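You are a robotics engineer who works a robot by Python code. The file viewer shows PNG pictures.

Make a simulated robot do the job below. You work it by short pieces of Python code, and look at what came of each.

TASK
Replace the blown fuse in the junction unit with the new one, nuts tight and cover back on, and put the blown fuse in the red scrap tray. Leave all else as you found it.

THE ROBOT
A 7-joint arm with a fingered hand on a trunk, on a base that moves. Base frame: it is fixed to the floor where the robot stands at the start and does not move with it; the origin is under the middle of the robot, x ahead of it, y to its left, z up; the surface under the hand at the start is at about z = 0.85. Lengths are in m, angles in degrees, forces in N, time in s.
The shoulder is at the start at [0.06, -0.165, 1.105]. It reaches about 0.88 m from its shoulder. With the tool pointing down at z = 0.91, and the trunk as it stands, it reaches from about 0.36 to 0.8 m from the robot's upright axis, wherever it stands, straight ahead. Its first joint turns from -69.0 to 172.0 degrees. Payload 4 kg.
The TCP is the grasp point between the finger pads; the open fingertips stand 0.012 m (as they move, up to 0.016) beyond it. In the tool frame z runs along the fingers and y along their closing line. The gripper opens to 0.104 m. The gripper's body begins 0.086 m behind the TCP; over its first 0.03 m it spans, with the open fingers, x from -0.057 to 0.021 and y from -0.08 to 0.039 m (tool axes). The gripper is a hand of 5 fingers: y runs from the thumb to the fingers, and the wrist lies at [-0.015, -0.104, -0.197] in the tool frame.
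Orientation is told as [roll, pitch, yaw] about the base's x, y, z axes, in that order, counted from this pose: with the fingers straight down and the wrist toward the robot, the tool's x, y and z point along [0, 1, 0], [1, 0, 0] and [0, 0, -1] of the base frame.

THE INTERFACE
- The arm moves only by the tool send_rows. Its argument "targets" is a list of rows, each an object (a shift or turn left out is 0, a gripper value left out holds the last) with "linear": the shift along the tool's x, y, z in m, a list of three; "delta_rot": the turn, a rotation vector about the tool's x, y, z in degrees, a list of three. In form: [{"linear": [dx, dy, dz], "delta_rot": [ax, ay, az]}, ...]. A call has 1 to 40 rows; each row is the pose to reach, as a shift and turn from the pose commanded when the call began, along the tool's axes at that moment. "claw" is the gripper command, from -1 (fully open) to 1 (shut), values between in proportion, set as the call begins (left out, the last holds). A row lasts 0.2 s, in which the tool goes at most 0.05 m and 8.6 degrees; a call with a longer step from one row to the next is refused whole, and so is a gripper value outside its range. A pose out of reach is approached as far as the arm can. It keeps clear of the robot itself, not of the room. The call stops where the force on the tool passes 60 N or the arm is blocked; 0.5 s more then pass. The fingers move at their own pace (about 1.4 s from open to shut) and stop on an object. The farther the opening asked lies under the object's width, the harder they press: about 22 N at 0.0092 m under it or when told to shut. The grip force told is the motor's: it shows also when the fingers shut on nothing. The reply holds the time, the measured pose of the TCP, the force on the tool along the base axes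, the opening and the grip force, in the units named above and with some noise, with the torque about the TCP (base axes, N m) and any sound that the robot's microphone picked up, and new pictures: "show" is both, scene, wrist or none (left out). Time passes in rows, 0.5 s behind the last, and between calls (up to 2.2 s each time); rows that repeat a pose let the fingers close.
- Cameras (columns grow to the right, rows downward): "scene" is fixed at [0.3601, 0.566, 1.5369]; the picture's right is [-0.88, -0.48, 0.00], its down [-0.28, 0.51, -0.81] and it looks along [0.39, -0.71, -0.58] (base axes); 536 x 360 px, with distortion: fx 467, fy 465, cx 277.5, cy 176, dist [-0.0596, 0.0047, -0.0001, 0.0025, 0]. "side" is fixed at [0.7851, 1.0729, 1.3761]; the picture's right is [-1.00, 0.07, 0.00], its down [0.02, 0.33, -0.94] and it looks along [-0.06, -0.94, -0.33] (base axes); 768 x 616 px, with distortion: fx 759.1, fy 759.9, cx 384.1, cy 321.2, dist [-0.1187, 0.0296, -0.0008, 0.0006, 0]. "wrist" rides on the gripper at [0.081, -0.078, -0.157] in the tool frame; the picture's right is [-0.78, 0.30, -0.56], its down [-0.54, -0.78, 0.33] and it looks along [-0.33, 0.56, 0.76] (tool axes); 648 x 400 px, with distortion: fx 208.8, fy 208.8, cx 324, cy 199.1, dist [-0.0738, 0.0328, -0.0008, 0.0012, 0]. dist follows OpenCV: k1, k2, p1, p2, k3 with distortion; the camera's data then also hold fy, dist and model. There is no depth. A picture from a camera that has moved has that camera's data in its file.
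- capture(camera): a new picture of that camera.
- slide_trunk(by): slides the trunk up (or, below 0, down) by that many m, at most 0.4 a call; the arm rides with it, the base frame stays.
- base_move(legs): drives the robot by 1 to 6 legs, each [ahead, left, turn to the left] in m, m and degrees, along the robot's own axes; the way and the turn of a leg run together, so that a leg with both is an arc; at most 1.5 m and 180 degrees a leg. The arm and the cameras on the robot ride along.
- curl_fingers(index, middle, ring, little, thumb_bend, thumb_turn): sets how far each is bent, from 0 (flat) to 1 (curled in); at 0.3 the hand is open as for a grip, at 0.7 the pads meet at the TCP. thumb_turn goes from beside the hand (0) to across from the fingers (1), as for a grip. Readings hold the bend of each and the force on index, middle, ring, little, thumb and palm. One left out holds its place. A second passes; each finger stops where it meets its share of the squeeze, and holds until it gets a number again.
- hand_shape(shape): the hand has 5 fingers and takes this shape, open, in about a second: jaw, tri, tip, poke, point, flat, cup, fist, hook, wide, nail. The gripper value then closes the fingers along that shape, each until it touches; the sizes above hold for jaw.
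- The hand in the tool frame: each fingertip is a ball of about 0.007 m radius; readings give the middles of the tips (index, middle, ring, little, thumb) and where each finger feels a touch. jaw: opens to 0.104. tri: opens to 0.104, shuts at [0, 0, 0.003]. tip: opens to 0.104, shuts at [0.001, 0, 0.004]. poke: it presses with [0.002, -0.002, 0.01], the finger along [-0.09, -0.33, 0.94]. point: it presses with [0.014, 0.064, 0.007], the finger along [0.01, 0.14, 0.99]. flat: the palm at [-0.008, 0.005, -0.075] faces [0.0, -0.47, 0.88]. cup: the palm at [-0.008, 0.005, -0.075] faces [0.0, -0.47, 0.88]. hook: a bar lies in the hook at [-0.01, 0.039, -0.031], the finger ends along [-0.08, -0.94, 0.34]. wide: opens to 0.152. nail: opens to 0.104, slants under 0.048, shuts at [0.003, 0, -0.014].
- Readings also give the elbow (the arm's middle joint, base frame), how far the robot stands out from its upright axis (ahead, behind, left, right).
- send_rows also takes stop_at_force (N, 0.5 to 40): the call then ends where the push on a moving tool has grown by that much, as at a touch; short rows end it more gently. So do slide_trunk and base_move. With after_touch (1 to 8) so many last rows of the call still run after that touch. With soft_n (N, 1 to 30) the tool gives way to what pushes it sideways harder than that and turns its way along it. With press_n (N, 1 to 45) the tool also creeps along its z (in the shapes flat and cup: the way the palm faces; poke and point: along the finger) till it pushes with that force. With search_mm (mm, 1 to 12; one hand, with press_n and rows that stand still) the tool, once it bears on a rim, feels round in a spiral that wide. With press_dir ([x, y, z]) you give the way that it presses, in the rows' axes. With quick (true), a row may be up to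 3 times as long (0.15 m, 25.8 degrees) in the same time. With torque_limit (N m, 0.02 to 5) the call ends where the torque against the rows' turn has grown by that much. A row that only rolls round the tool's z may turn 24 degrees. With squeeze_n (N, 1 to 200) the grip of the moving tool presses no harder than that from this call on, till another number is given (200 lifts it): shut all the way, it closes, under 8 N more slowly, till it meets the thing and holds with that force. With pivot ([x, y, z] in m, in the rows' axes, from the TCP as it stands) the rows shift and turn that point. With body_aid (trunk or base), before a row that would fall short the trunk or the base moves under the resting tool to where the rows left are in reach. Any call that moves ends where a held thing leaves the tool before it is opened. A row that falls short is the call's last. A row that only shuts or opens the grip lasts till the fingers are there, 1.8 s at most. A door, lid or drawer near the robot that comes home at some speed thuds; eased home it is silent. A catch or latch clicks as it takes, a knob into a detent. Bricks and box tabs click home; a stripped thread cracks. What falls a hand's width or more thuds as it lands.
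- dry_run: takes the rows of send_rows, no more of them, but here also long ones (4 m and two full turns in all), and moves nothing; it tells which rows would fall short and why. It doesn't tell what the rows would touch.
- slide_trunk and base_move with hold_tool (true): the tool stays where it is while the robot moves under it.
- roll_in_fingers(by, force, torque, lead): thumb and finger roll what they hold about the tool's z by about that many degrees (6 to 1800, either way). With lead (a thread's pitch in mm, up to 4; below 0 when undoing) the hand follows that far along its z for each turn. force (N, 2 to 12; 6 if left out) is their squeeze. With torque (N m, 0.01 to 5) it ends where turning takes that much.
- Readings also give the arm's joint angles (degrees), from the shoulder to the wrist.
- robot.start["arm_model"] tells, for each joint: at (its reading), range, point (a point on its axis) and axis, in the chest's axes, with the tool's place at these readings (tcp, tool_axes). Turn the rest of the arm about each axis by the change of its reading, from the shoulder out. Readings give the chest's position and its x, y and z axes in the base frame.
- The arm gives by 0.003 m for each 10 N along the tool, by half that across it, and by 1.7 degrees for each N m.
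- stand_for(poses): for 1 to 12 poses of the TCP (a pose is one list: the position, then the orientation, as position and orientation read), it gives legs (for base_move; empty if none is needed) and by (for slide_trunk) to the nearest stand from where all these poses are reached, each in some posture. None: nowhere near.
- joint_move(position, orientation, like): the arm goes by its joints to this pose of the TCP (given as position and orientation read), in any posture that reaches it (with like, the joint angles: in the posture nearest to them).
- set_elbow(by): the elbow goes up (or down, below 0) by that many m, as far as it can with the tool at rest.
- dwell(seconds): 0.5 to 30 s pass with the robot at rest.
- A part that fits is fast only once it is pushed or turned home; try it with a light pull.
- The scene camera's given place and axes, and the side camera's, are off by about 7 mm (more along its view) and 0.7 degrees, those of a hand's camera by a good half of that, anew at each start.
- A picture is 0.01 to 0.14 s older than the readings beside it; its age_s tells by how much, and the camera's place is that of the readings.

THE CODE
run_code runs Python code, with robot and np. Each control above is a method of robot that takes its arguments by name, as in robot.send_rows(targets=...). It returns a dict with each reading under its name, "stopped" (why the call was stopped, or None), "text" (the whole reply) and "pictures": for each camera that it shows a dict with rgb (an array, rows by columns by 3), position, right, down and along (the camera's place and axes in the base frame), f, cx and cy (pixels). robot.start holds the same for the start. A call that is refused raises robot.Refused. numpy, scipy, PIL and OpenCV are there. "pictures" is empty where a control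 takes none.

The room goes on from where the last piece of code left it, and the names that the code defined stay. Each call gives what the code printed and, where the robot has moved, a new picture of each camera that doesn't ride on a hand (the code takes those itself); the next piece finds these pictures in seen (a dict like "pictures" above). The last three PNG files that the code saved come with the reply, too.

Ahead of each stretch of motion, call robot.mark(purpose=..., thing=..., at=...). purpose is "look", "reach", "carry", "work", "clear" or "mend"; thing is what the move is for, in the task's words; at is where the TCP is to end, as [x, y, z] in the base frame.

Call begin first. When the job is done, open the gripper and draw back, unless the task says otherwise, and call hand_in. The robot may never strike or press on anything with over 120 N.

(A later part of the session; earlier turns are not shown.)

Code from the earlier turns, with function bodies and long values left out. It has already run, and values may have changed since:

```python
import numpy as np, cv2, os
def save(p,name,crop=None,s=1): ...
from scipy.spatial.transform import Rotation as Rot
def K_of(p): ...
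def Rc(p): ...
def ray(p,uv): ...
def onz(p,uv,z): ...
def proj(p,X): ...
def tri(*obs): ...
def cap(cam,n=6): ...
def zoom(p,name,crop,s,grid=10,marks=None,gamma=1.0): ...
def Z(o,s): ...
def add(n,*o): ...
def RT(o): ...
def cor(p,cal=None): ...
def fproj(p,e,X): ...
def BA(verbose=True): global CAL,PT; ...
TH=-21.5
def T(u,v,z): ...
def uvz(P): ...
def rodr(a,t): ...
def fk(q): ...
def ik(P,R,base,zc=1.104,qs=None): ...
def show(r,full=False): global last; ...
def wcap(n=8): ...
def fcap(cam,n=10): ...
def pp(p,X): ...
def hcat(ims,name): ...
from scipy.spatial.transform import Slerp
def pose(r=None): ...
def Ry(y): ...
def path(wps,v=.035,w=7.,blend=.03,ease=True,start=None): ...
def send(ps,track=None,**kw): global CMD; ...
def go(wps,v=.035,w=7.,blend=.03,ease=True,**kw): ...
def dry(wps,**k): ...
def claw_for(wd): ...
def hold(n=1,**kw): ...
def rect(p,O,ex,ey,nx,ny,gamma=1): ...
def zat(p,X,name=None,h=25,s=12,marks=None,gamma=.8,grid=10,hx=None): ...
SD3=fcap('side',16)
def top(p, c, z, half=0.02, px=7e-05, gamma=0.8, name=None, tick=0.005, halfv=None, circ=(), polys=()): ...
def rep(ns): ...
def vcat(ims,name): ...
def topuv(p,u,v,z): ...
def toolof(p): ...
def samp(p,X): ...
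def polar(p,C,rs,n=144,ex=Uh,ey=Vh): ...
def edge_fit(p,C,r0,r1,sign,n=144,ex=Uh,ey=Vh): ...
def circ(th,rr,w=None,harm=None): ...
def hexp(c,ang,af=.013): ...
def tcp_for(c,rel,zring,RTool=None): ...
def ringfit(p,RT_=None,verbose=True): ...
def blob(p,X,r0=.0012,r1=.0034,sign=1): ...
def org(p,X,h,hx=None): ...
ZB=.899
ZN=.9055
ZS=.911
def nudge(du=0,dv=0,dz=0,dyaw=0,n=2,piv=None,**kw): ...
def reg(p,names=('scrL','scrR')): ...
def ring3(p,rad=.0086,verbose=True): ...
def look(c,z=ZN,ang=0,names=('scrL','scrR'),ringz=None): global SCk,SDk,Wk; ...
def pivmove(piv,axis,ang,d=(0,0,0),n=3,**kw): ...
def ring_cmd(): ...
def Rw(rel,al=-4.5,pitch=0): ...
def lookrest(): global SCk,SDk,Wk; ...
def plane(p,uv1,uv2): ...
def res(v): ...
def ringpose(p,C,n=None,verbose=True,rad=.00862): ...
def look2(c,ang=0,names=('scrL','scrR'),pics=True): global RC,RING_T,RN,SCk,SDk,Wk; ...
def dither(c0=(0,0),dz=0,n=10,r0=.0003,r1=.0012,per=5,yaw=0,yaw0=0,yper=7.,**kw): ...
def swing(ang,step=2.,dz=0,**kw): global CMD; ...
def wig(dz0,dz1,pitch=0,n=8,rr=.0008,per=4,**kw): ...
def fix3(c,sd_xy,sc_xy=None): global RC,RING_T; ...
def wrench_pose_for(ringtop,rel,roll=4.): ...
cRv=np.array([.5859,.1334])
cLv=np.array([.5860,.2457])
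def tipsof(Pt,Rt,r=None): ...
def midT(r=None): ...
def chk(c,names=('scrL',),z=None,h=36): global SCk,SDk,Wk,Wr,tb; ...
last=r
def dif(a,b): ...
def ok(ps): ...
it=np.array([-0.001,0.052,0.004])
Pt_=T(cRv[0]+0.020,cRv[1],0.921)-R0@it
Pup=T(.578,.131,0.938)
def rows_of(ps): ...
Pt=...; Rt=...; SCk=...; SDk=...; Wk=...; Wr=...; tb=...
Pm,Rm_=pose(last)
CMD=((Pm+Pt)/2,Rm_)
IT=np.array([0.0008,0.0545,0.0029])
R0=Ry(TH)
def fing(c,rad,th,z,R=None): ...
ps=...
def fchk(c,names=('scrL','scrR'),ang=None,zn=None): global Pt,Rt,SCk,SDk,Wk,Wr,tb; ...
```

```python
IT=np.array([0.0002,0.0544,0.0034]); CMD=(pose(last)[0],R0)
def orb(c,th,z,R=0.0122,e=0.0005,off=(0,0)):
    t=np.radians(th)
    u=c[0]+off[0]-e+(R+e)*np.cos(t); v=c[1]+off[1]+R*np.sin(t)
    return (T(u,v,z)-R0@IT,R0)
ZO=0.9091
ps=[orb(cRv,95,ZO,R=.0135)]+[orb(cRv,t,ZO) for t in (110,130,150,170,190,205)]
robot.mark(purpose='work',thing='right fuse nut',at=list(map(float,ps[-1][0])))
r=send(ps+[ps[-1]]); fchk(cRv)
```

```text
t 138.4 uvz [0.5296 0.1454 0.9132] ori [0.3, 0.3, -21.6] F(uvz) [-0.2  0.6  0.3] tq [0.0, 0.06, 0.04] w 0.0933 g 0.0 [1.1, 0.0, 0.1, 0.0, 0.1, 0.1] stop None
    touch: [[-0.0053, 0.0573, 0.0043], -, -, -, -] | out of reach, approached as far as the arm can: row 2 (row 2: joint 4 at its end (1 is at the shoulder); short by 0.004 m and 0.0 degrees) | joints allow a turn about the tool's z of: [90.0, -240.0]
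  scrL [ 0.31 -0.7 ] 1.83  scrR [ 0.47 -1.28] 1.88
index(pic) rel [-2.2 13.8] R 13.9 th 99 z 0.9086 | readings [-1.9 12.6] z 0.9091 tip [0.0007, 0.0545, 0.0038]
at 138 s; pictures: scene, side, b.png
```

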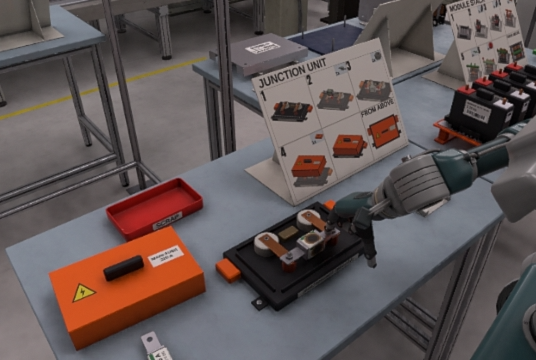

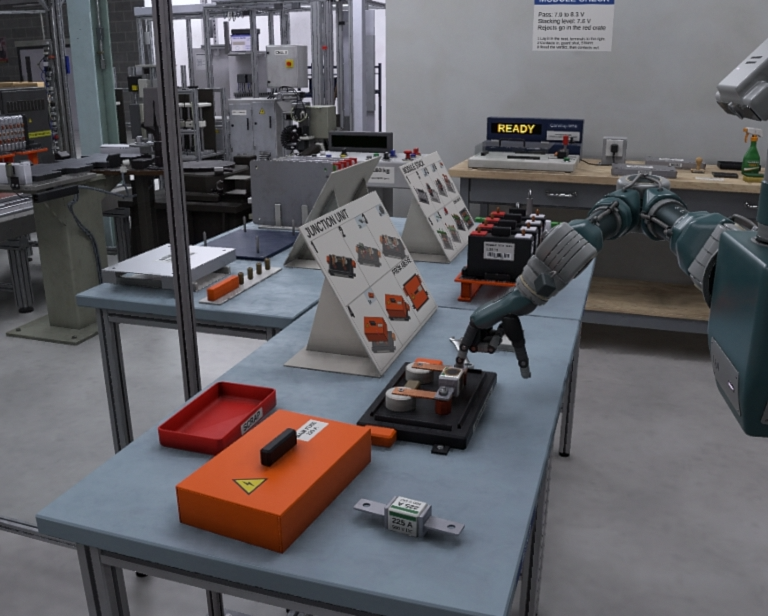

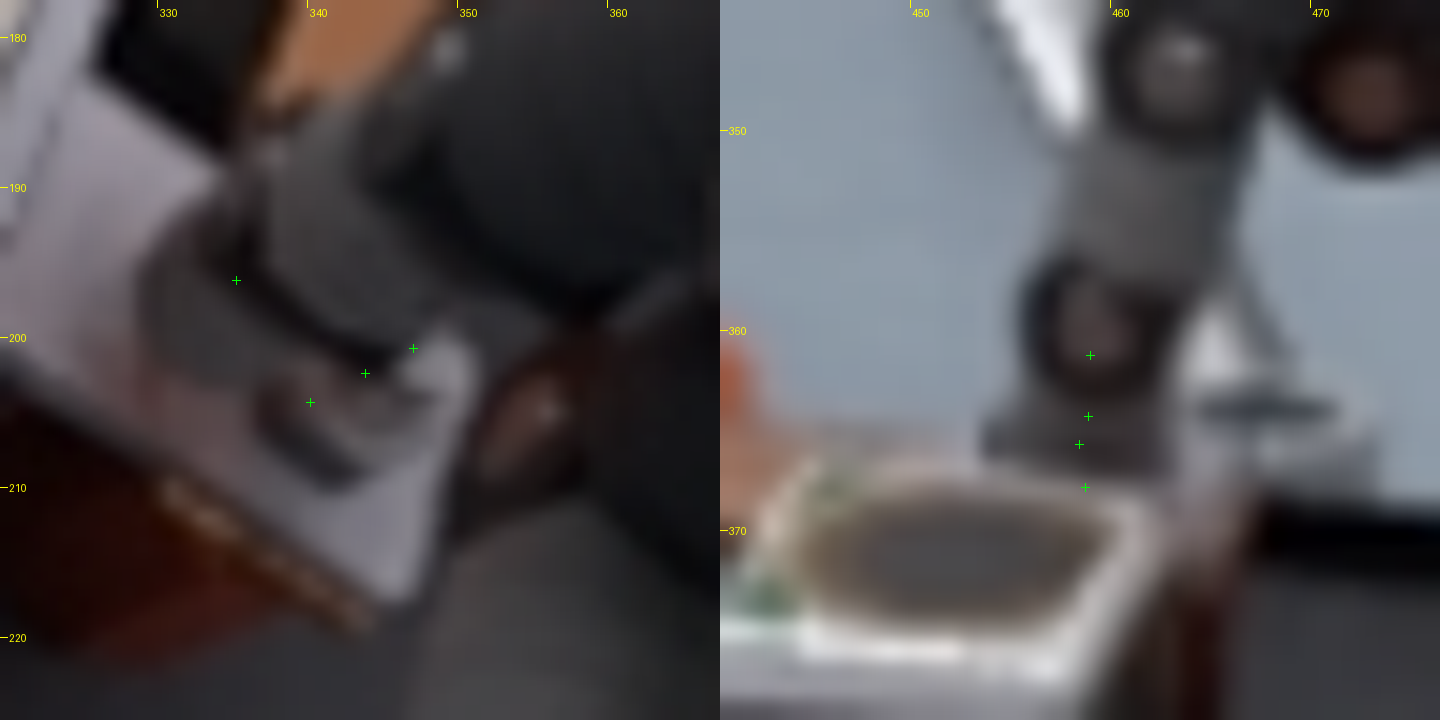

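```python
import re
CMD=ps[1]
def send(ps,track=None,check=True,**kw):
    global CMD
    if check and not ok(ps): raise RuntimeError('dry run not clean')
    r=robot.send_rows(targets=rows_of(ps),**kw);show(r)
    free=not any(k in kw for k in('soft_n','press_n','search_mm'))
    m=re.search(r'as far as the arm can: row (\d+)',r['text'])
    if m and not r['stopped']: CMD=ps[int(m.group(1))-1]; return r
    if track is None: track=free and not r['stopped']
    if track: CMD=ps[-1]
    else:
        m=re.search(r'stopped in row (\d+)',r['text'])
        if m and "on the row's line" in r['text'] and free and 'after_touch' not in kw:
            k=int(m.group(1))-1; A=CMD if k==0 else ps[k-1]; B=ps[k]; d=B[0]-A[0]; Pm=pose(r)[0]
            f=np.clip((Pm-A[0])@d/max(d@d,1e-12),-1.5,1) 
            CMD=(A[0]+f*d, Slerp([0,1],Rot.from_matrix([A[1],B[1]]))(np.clip(f,0,1)).as_matrix())
        else: CMD=pose(r)
    return r
def orb(c,th,z,rel=50,R=0.0122,e=0.0005,off=(0,0)):
    t=np.radians(th-rel); a=np.radians(rel)
    y=-e+(R+e)*np.cos(t); x=R*np.sin(t)
    u=c[0]+off[0]+y*np.cos(a)-x*np.sin(a); v=c[1]+off[1]+y*np.sin(a)+x*np.cos(a)
    Rr=Ry(TH+rel)
    return (T(u,v,z)-Rr@IT,Rr)
for rel in (30,50,60,70):
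    for c in (cRv,cLv):
        q=np.array(last['joint angles'])
        pz=[orb(cRv,110+10*k,ZO,rel=rel*k/8) for k in range(1,9)]+[orb(c,t,ZO,rel=rel) for t in range(200,560,30)]
        print(rel,c,ok(pz))
```

```text
30 [0.5859 0.1334] True
30 [0.586  0.2457] True
50 [0.5859 0.1334] True
50 [0.586  0.2457] True
60 [0.5859 0.1334] True
60 [0.586  0.2457] True
70 [0.5859 0.1334] True
70 [0.586  0.2457] True
at 138 s; pictures: scene, side
```

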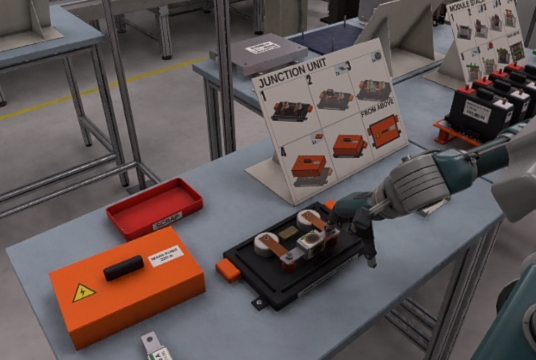

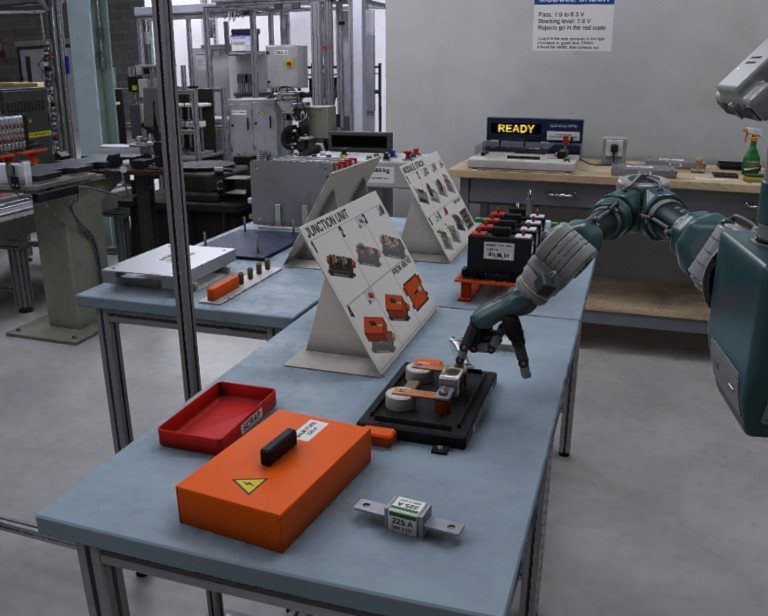

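```python
REL=40
ps=[orb(cRv,110+18*k,ZO,rel=REL*k/6) for k in range(1,7)]
robot.mark(purpose='work',thing='right fuse nut',at=list(map(float,ps[-1][0])))
r=send(ps); fchk(cRv); print(last['joint angles'])
```

```text
t 140.2 uvz [0.5362 0.0914 0.9133] ori [0.5, -0.2, 18.3] F(uvz) [-1.1 -1.3 -0.2] tq [-0.05, -0.01, -0.03] w 0.0926 g 0.1 [1.6, 0.1, 0.1, 0.1, 0.0, 0.0] stop None
    touch: [[0.0012, 0.0557, 0.0064], -, -, -, -] | joints allow a turn about the tool's z of: [140.0, -190.0]
  scrL [ 1.61 -0.49] 1.97  scrR [ 0.03 -0.07] 3.25
index(pic) rel [ -9.6 -11.6] R 15.1 th -129 z 0.9094 | readings [ -9.1 -10.6] z 0.9097 tip [-0.0019, 0.0513, 0.0038]
[116.7, 96.3, -115.7, 130.6, 85.9, -55.4, 4.6]
at 140 s; pictures: scene, side, b.png
```

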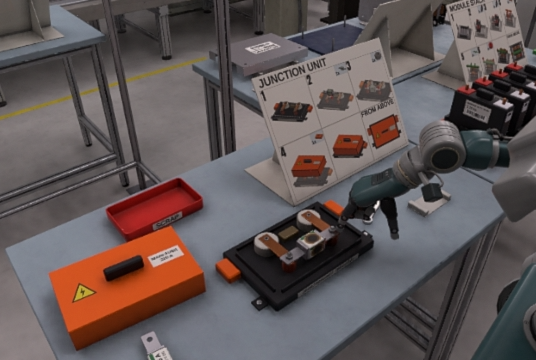

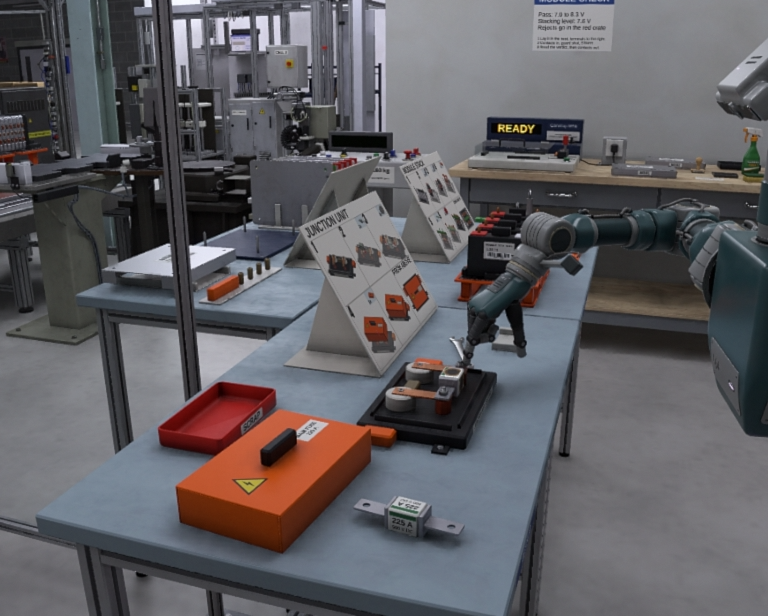

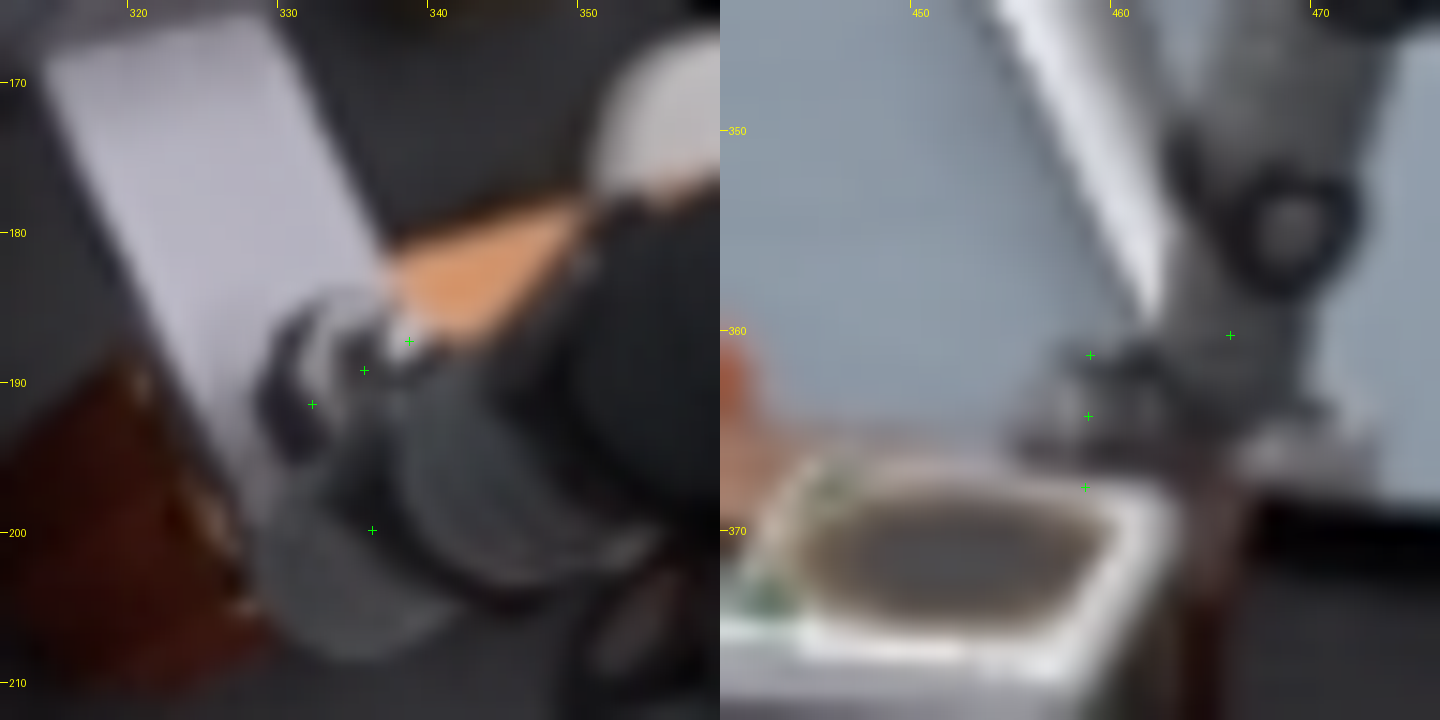

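```python
ths=np.linspace(218,740,23)[1:]
ps=[orb(cRv,t,0.9084+0.0006*(t-218)/360,rel=REL,R=0.0100 if k else 0.011) for k,t in enumerate(ths)]
robot.mark(purpose='work',thing='right fuse nut',at=list(map(float,ps[-1][0])))
r=send(ps); fchk(cRv,names=('scrL',))
X=T(*cRv,0.906); mk=np.array([T(*cRv,z) for z in (ZB,ZN,ZS)])
hcat([zat(SD3,X,h=14,s=24,marks=mk),zat(SDk,X,h=14,s=24,marks=mk)],'/tmp/a.png')
```

```text
t 145.1 uvz [0.5583 0.0928 0.9115] ori [-0.2, 0.4, 16.8] F(uvz) [ -2.8 -20.4   1.4] tq [-0.15, 0.04, -0.65] w 0.0835 g 0.1 [19.2, 0.1, 0.0, 0.0, 0.0, 0.0] stop None
    touch: [[-0.0015, 0.047, 0.0092], -, -, -, -] | joints allow a turn about the tool's z of: [140.0, -190.0]
  scrL [0.54 1.02] 1.89
index(pic) rel [  5.4 -16.8] R 17.6 th -72 z 0.9079 | readings [  7.4 -16.8] z 0.9075 tip [-0.003, 0.0423, 0.0037]
at 146 s; pictures: scene, side, b.png, a.png
```

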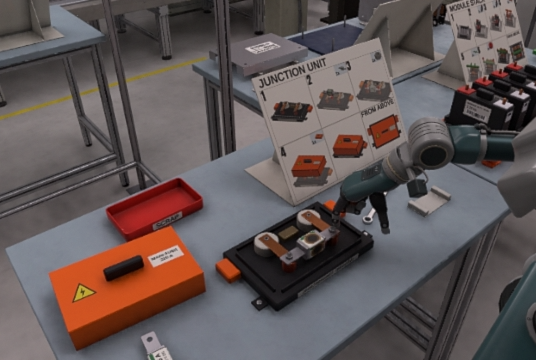

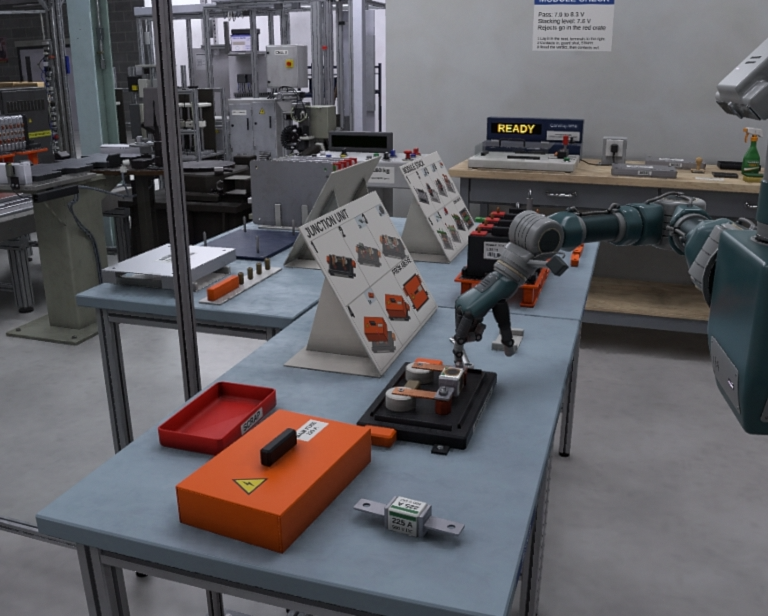

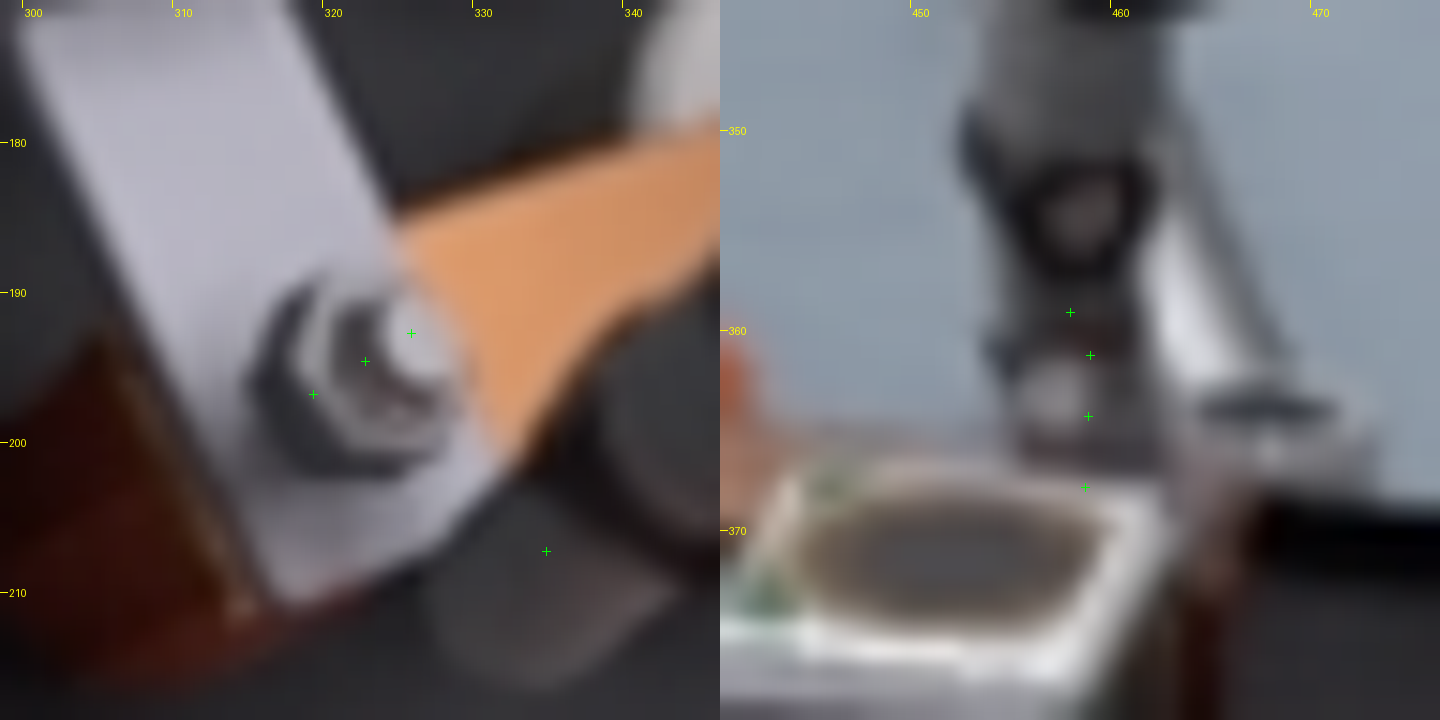

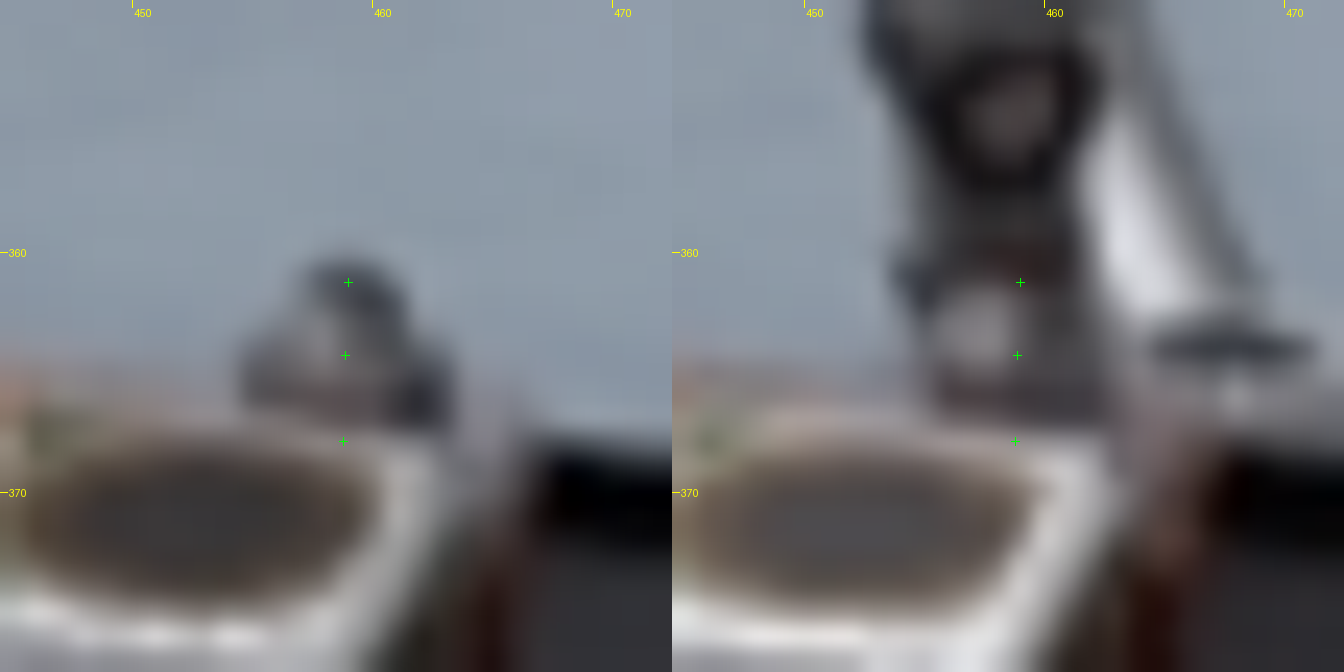

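```python
Wk=wcap(12); Wr=reg(Wk,('scrL',))
C,rr=blob(Wr,T(*cRv,ZS),r0=.002,r1=.0045,sign=1); print(uvz(C),rr)
ims=[top(Wr,cRv,z,half=0.012,px=5e-5,polys=[hexp(cRv,20)],circ=[(*cRv,0.004)]) for z in (0.9055,0.907,0.9085)]
hcat(ims,'/tmp/a.png')
ims=[top(Wr,cRv,z,half=0.012,px=5e-5,polys=[hexp(cRv,20)],circ=[(*cRv,0.0033)]) for z in (0.899,0.9005,0.911)]
hcat(ims,'/tmp/b.png')
print(uvz(Wr['position']) if 'position' in Wr else '')
```

```text
scrL [ 0.33 -0.07] 1.65
[0.58233981 0.13288726 0.911     ] 0.003574497006006775
[0.44760845 0.10902294 1.069     ]
at 147 s; pictures: a.png, b.png
```

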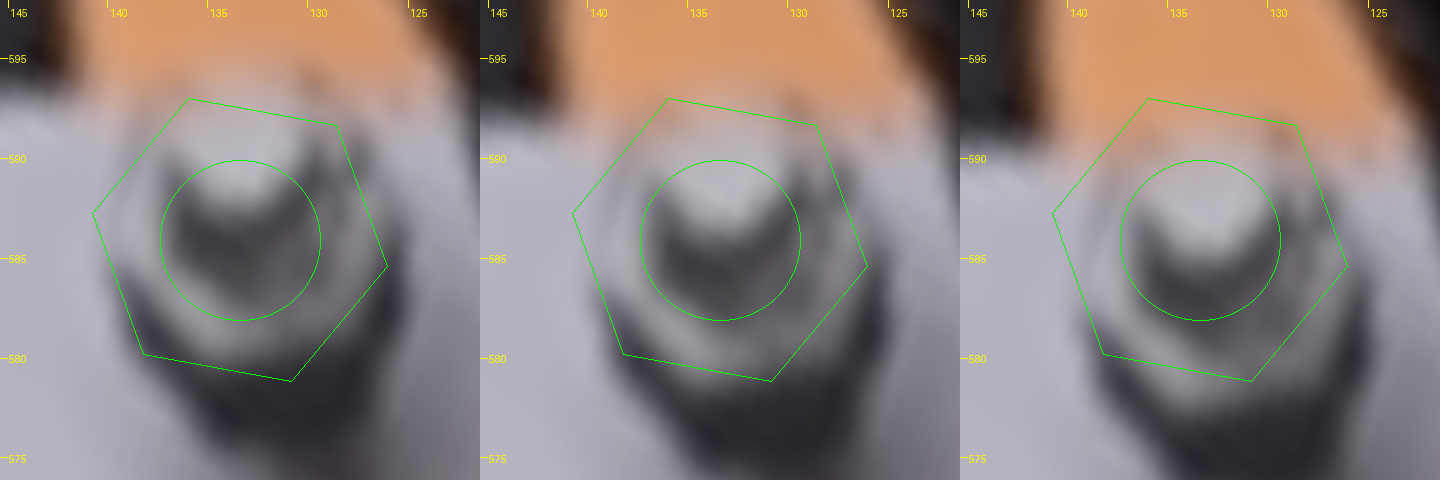

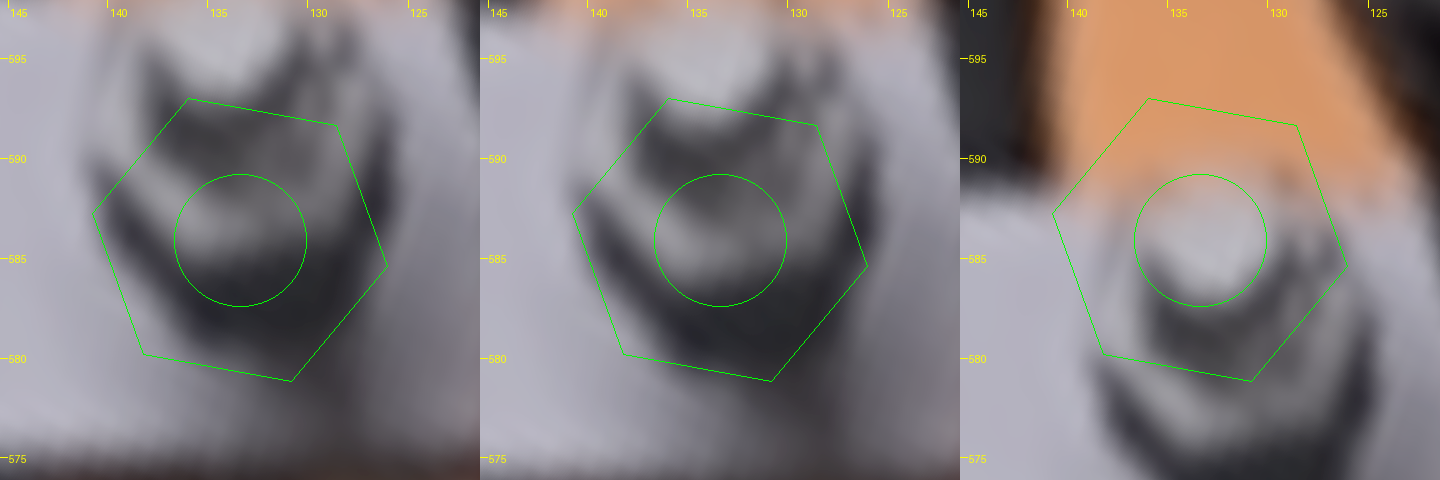

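```python
IT=np.array([0.0008,0.0585,0.0030])
ps=[orb(cRv,-25,0.9092,rel=REL,R=.013),orb(cRv,-65,0.9096,rel=REL,R=.0175),orb(cRv,-68,0.9102,rel=REL,R=.018),orb(cRv,-55,0.9100,rel=REL,R=.013),orb(cRv,-32,0.9098,rel=REL,R=.0108),orb(cRv,-8,0.9098,rel=REL,R=.0105),orb(cRv,16,0.9098,rel=REL,R=.0105)]
robot.mark(purpose='mend',thing='right fuse nut',at=list(map(float,ps[-1][0])))
r=send(ps,claw=-1); fchk(cRv,names=('scrL',))
```

```text
t 148.7 uvz [0.5575 0.0915 0.9143] ori [-0.4, 0.0, 16.6] F(uvz) [  0.4 -18.5   3.2] tq [-0.13, -0.11, -0.74] w 0.0884 g 0.0 [19.8, 0.1, 0.1, 0.1, 0.1, 0.1] stop None
    touch: [[0.0023, 0.0479, 0.0105], -, -, -, -] | joints allow a turn about the tool's z of: [140.0, -190.0]
  scrL [-1.7   0.23] 1.78
index(pic) rel [  6.  -17.9] R 18.9 th -72 z 0.9077 | readings [  6.5 -17.1] z 0.9092 tip [-0.002, 0.0428, 0.0051]
at 150 s; pictures: scene, side, b.png
```

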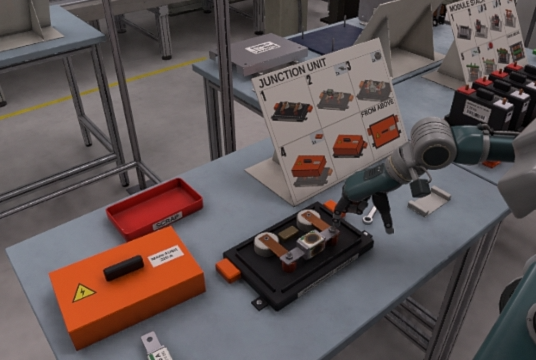

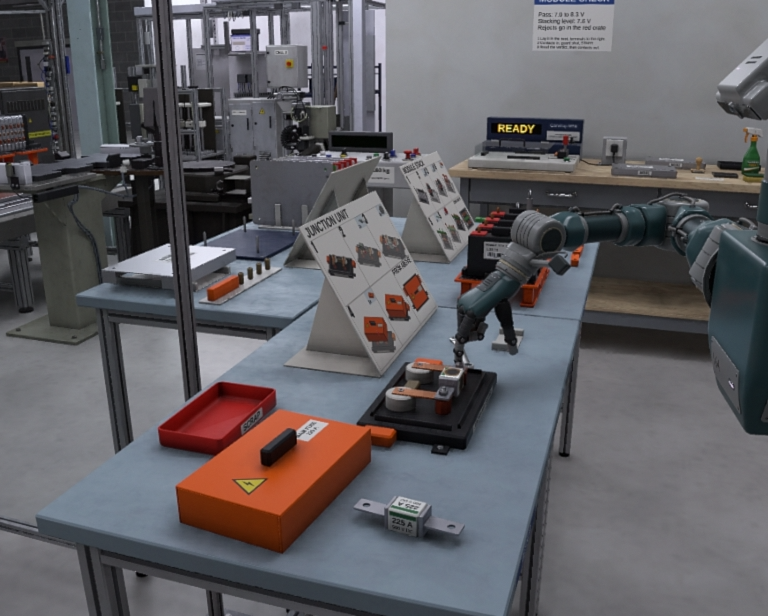

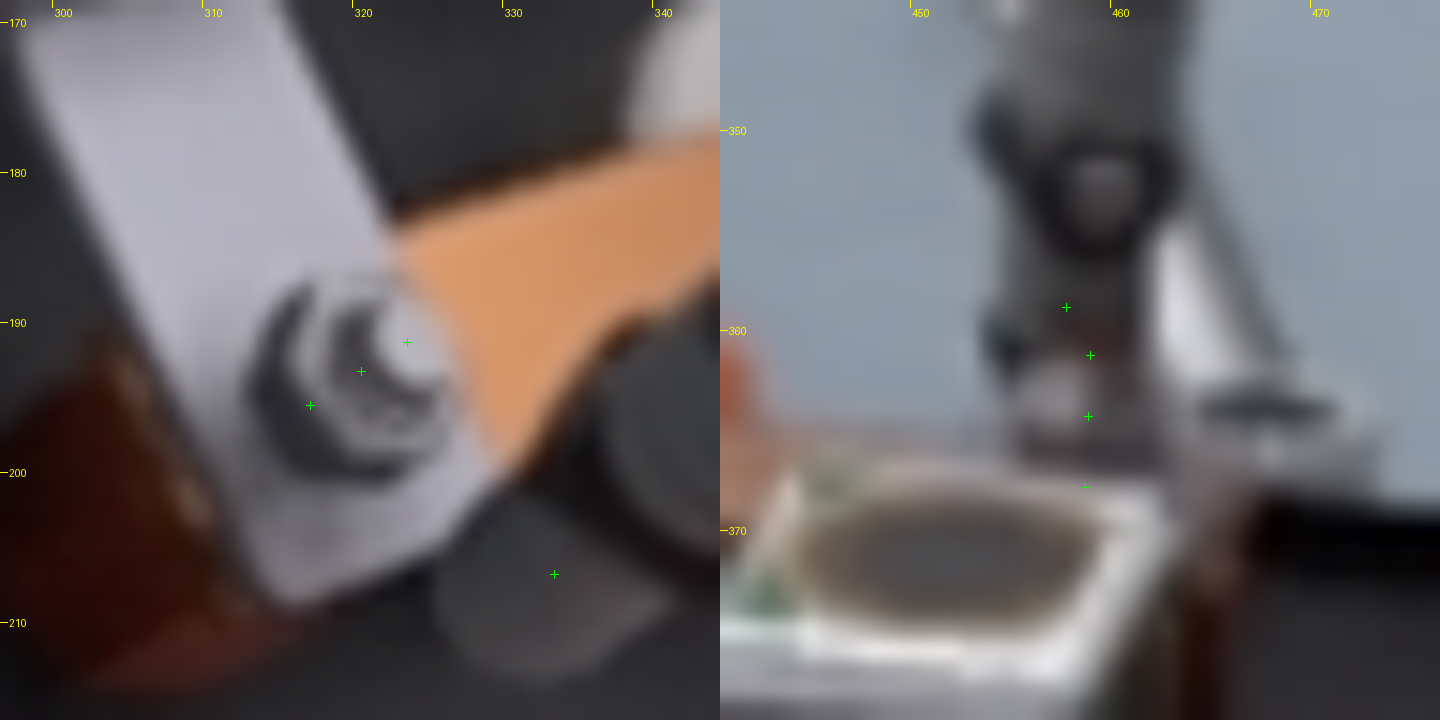

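```python
def orb(c,th,z,rel=40,Rx=0.0123,Rp=0.0105,Rd=0.0118,off=(0,0),R=None):
    if R is not None: Rx=Rp=Rd=R
    t=np.radians(th-rel); a=np.radians(rel)
    y=(Rp-Rd)/2+(Rp+Rd)/2*np.cos(t); x=Rx*np.sin(t)
    u=c[0]+off[0]+y*np.cos(a)-x*np.sin(a); v=c[1]+off[1]+y*np.sin(a)+x*np.cos(a)
    Rr=Ry(TH+rel)
    return (T(u,v,z)-Rr@IT,Rr)
ps=[orb(cRv,-40,0.9098,R=.013),orb(cRv,-78,0.9102,R=.020),orb(cRv,-82,0.9112,R=.0235),orb(cRv,-80,0.9120,R=.0225),orb(cRv,-70,0.9112,R=.016),orb(cRv,-55,0.9102,R=.0128),orb(cRv,-35,0.9098)]
robot.mark(purpose='mend',thing='right fuse nut',at=list(map(float,ps[-1][0])))
r=send(ps); fchk(cRv,names=('scrL',))
```

```text
t 152.0 uvz [0.5546 0.0898 0.9145] ori [0.2, -0.1, 18.3] F(uvz) [-0.1  0.1  1. ] tq [-0.02, 0.0, 0.03] w 0.0962 g 0.1 [1.5, 0.0, 0.0, 0.0, 0.1, 0.0] stop None
    touch: [[0.002, 0.0519, 0.0114], -, -, -, -] | joints allow a turn about the tool's z of: [140.0, -190.0]
  scrL [1.65 1.09] 2.17
index(pic) rel [  1.8 -15.3] R 15.4 th -83 z 0.9094 | readings [  4.3 -13.5] z 0.9096 tip [0.0003, 0.0466, 0.005]
at 153 s; pictures: scene, side, b.png
```

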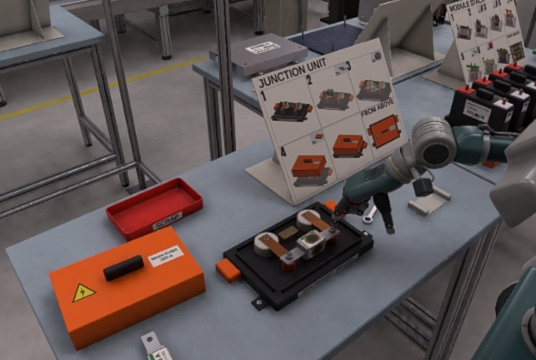

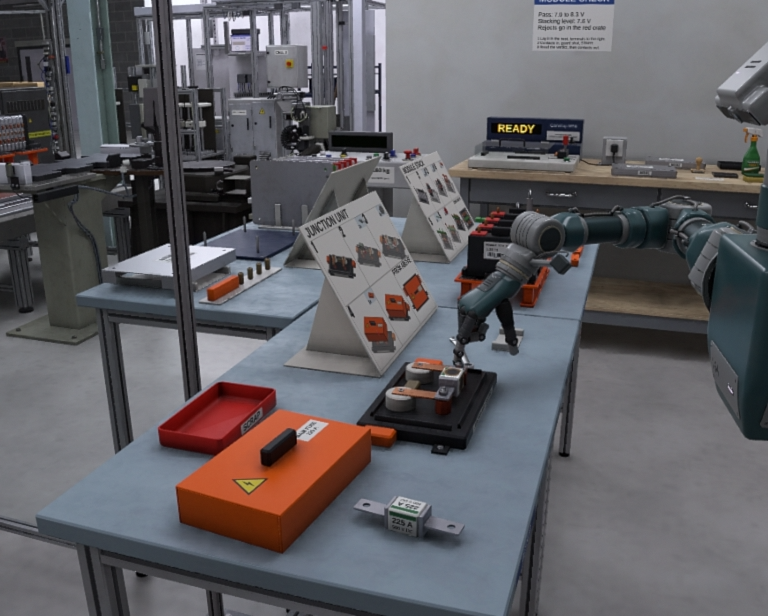

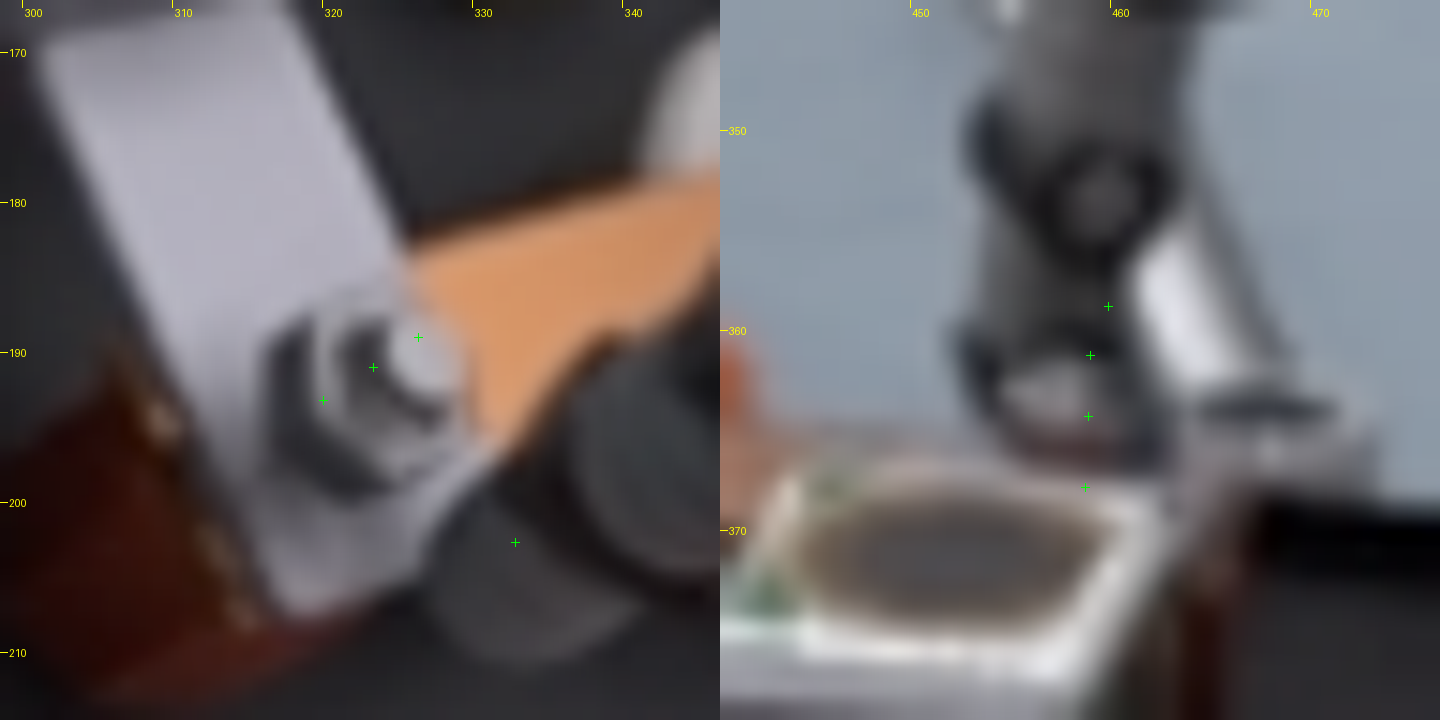

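```python
ps=[orb(cRv,-35,0.9130,R=.0140),orb(cRv,-20,0.9128,R=.0135),orb(cRv,5,0.9118),orb(cRv,28,0.9115),orb(cRv,45,0.9115)]
robot.mark(purpose='work',thing='right fuse nut',at=list(map(float,ps[-1][0])))
r=send(ps); fchk(cRv,names=('scrL',)); print(uvz(CMD[0]))
```

```text
t 154.9 uvz [0.5519 0.1047 0.9144] ori [0.2, 0.0, 18.4] F(uvz) [1.3 0.1 0.2] tq [0.01, 0.01, -0.02] w 0.0995 g 0.1 [0.0, 0.0, 0.1, 0.0, 0.1, 0.0] stop None
    joints allow a turn about the tool's z of: [140.0, -190.0]
  scrL [1.08 1.24] 1.84
index(pic) rel [8.2 7.3] R 11.0 th 42 z 0.9131 | readings [9.6 8.4] z 0.9124 tip [0.0005, 0.0572, 0.002]
[0.54892252 0.1027273  0.9145    ]
at 155 s; pictures: scene, side, b.png
```

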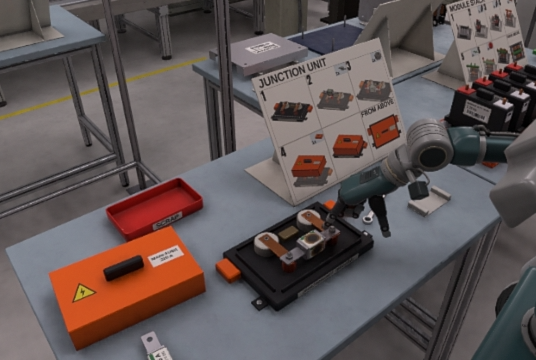

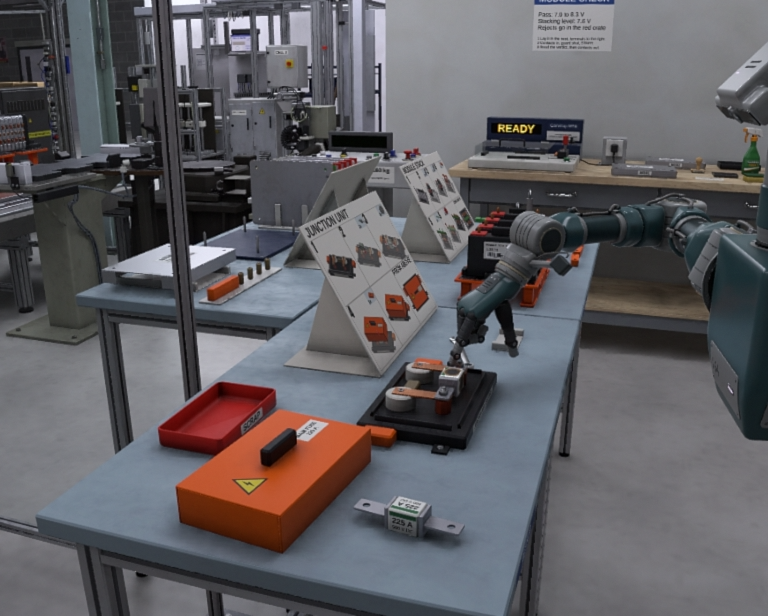

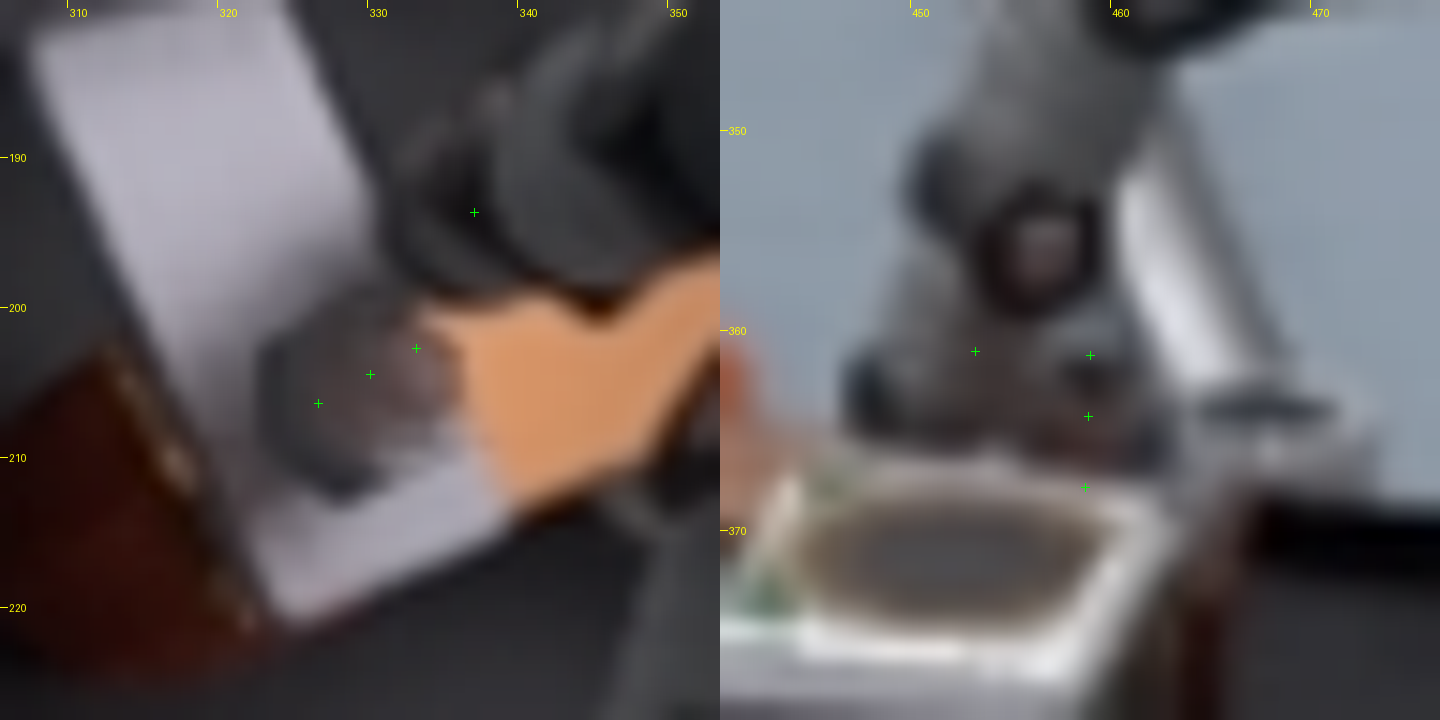

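```python
CMD=(CMD[0]+T(0.0024,0.0015,0),CMD[1])
IT=np.array([0.0006,0.0578,0.0025])
ps=[orb(cRv,50,0.9108,R=.0108),orb(cRv,58,0.9104,R=.0098)]
r=send(ps); fchk(cRv,names=('scrL',)); print(uvz(CMD[0]))
```

```text
t 155.7 uvz [0.5477 0.1049 0.9135] ori [0.2, -0.1, 18.3] F(uvz) [0.2 0.7 0.6] tq [0.0, -0.03, -0.06] w 0.0995 g 0.0 [1.3, 0.0, 0.1, 0.0, 0.0, 0.1] stop None
    touch: [[0.0014, 0.0545, 0.0029], -, -, -, -] | joints allow a turn about the tool's z of: [140.0, -190.0]
  scrL [-0.6   0.29] 1.73
index(pic) rel [8.7 9.2] R 12.7 th 47 z 0.9109 | readings [ 8.1 10. ] z 0.9122 tip [-0.0001, 0.0602, 0.0014]
[0.54720151 0.10409812 0.9129    ]
at 156 s; pictures: scene, side, b.png
```

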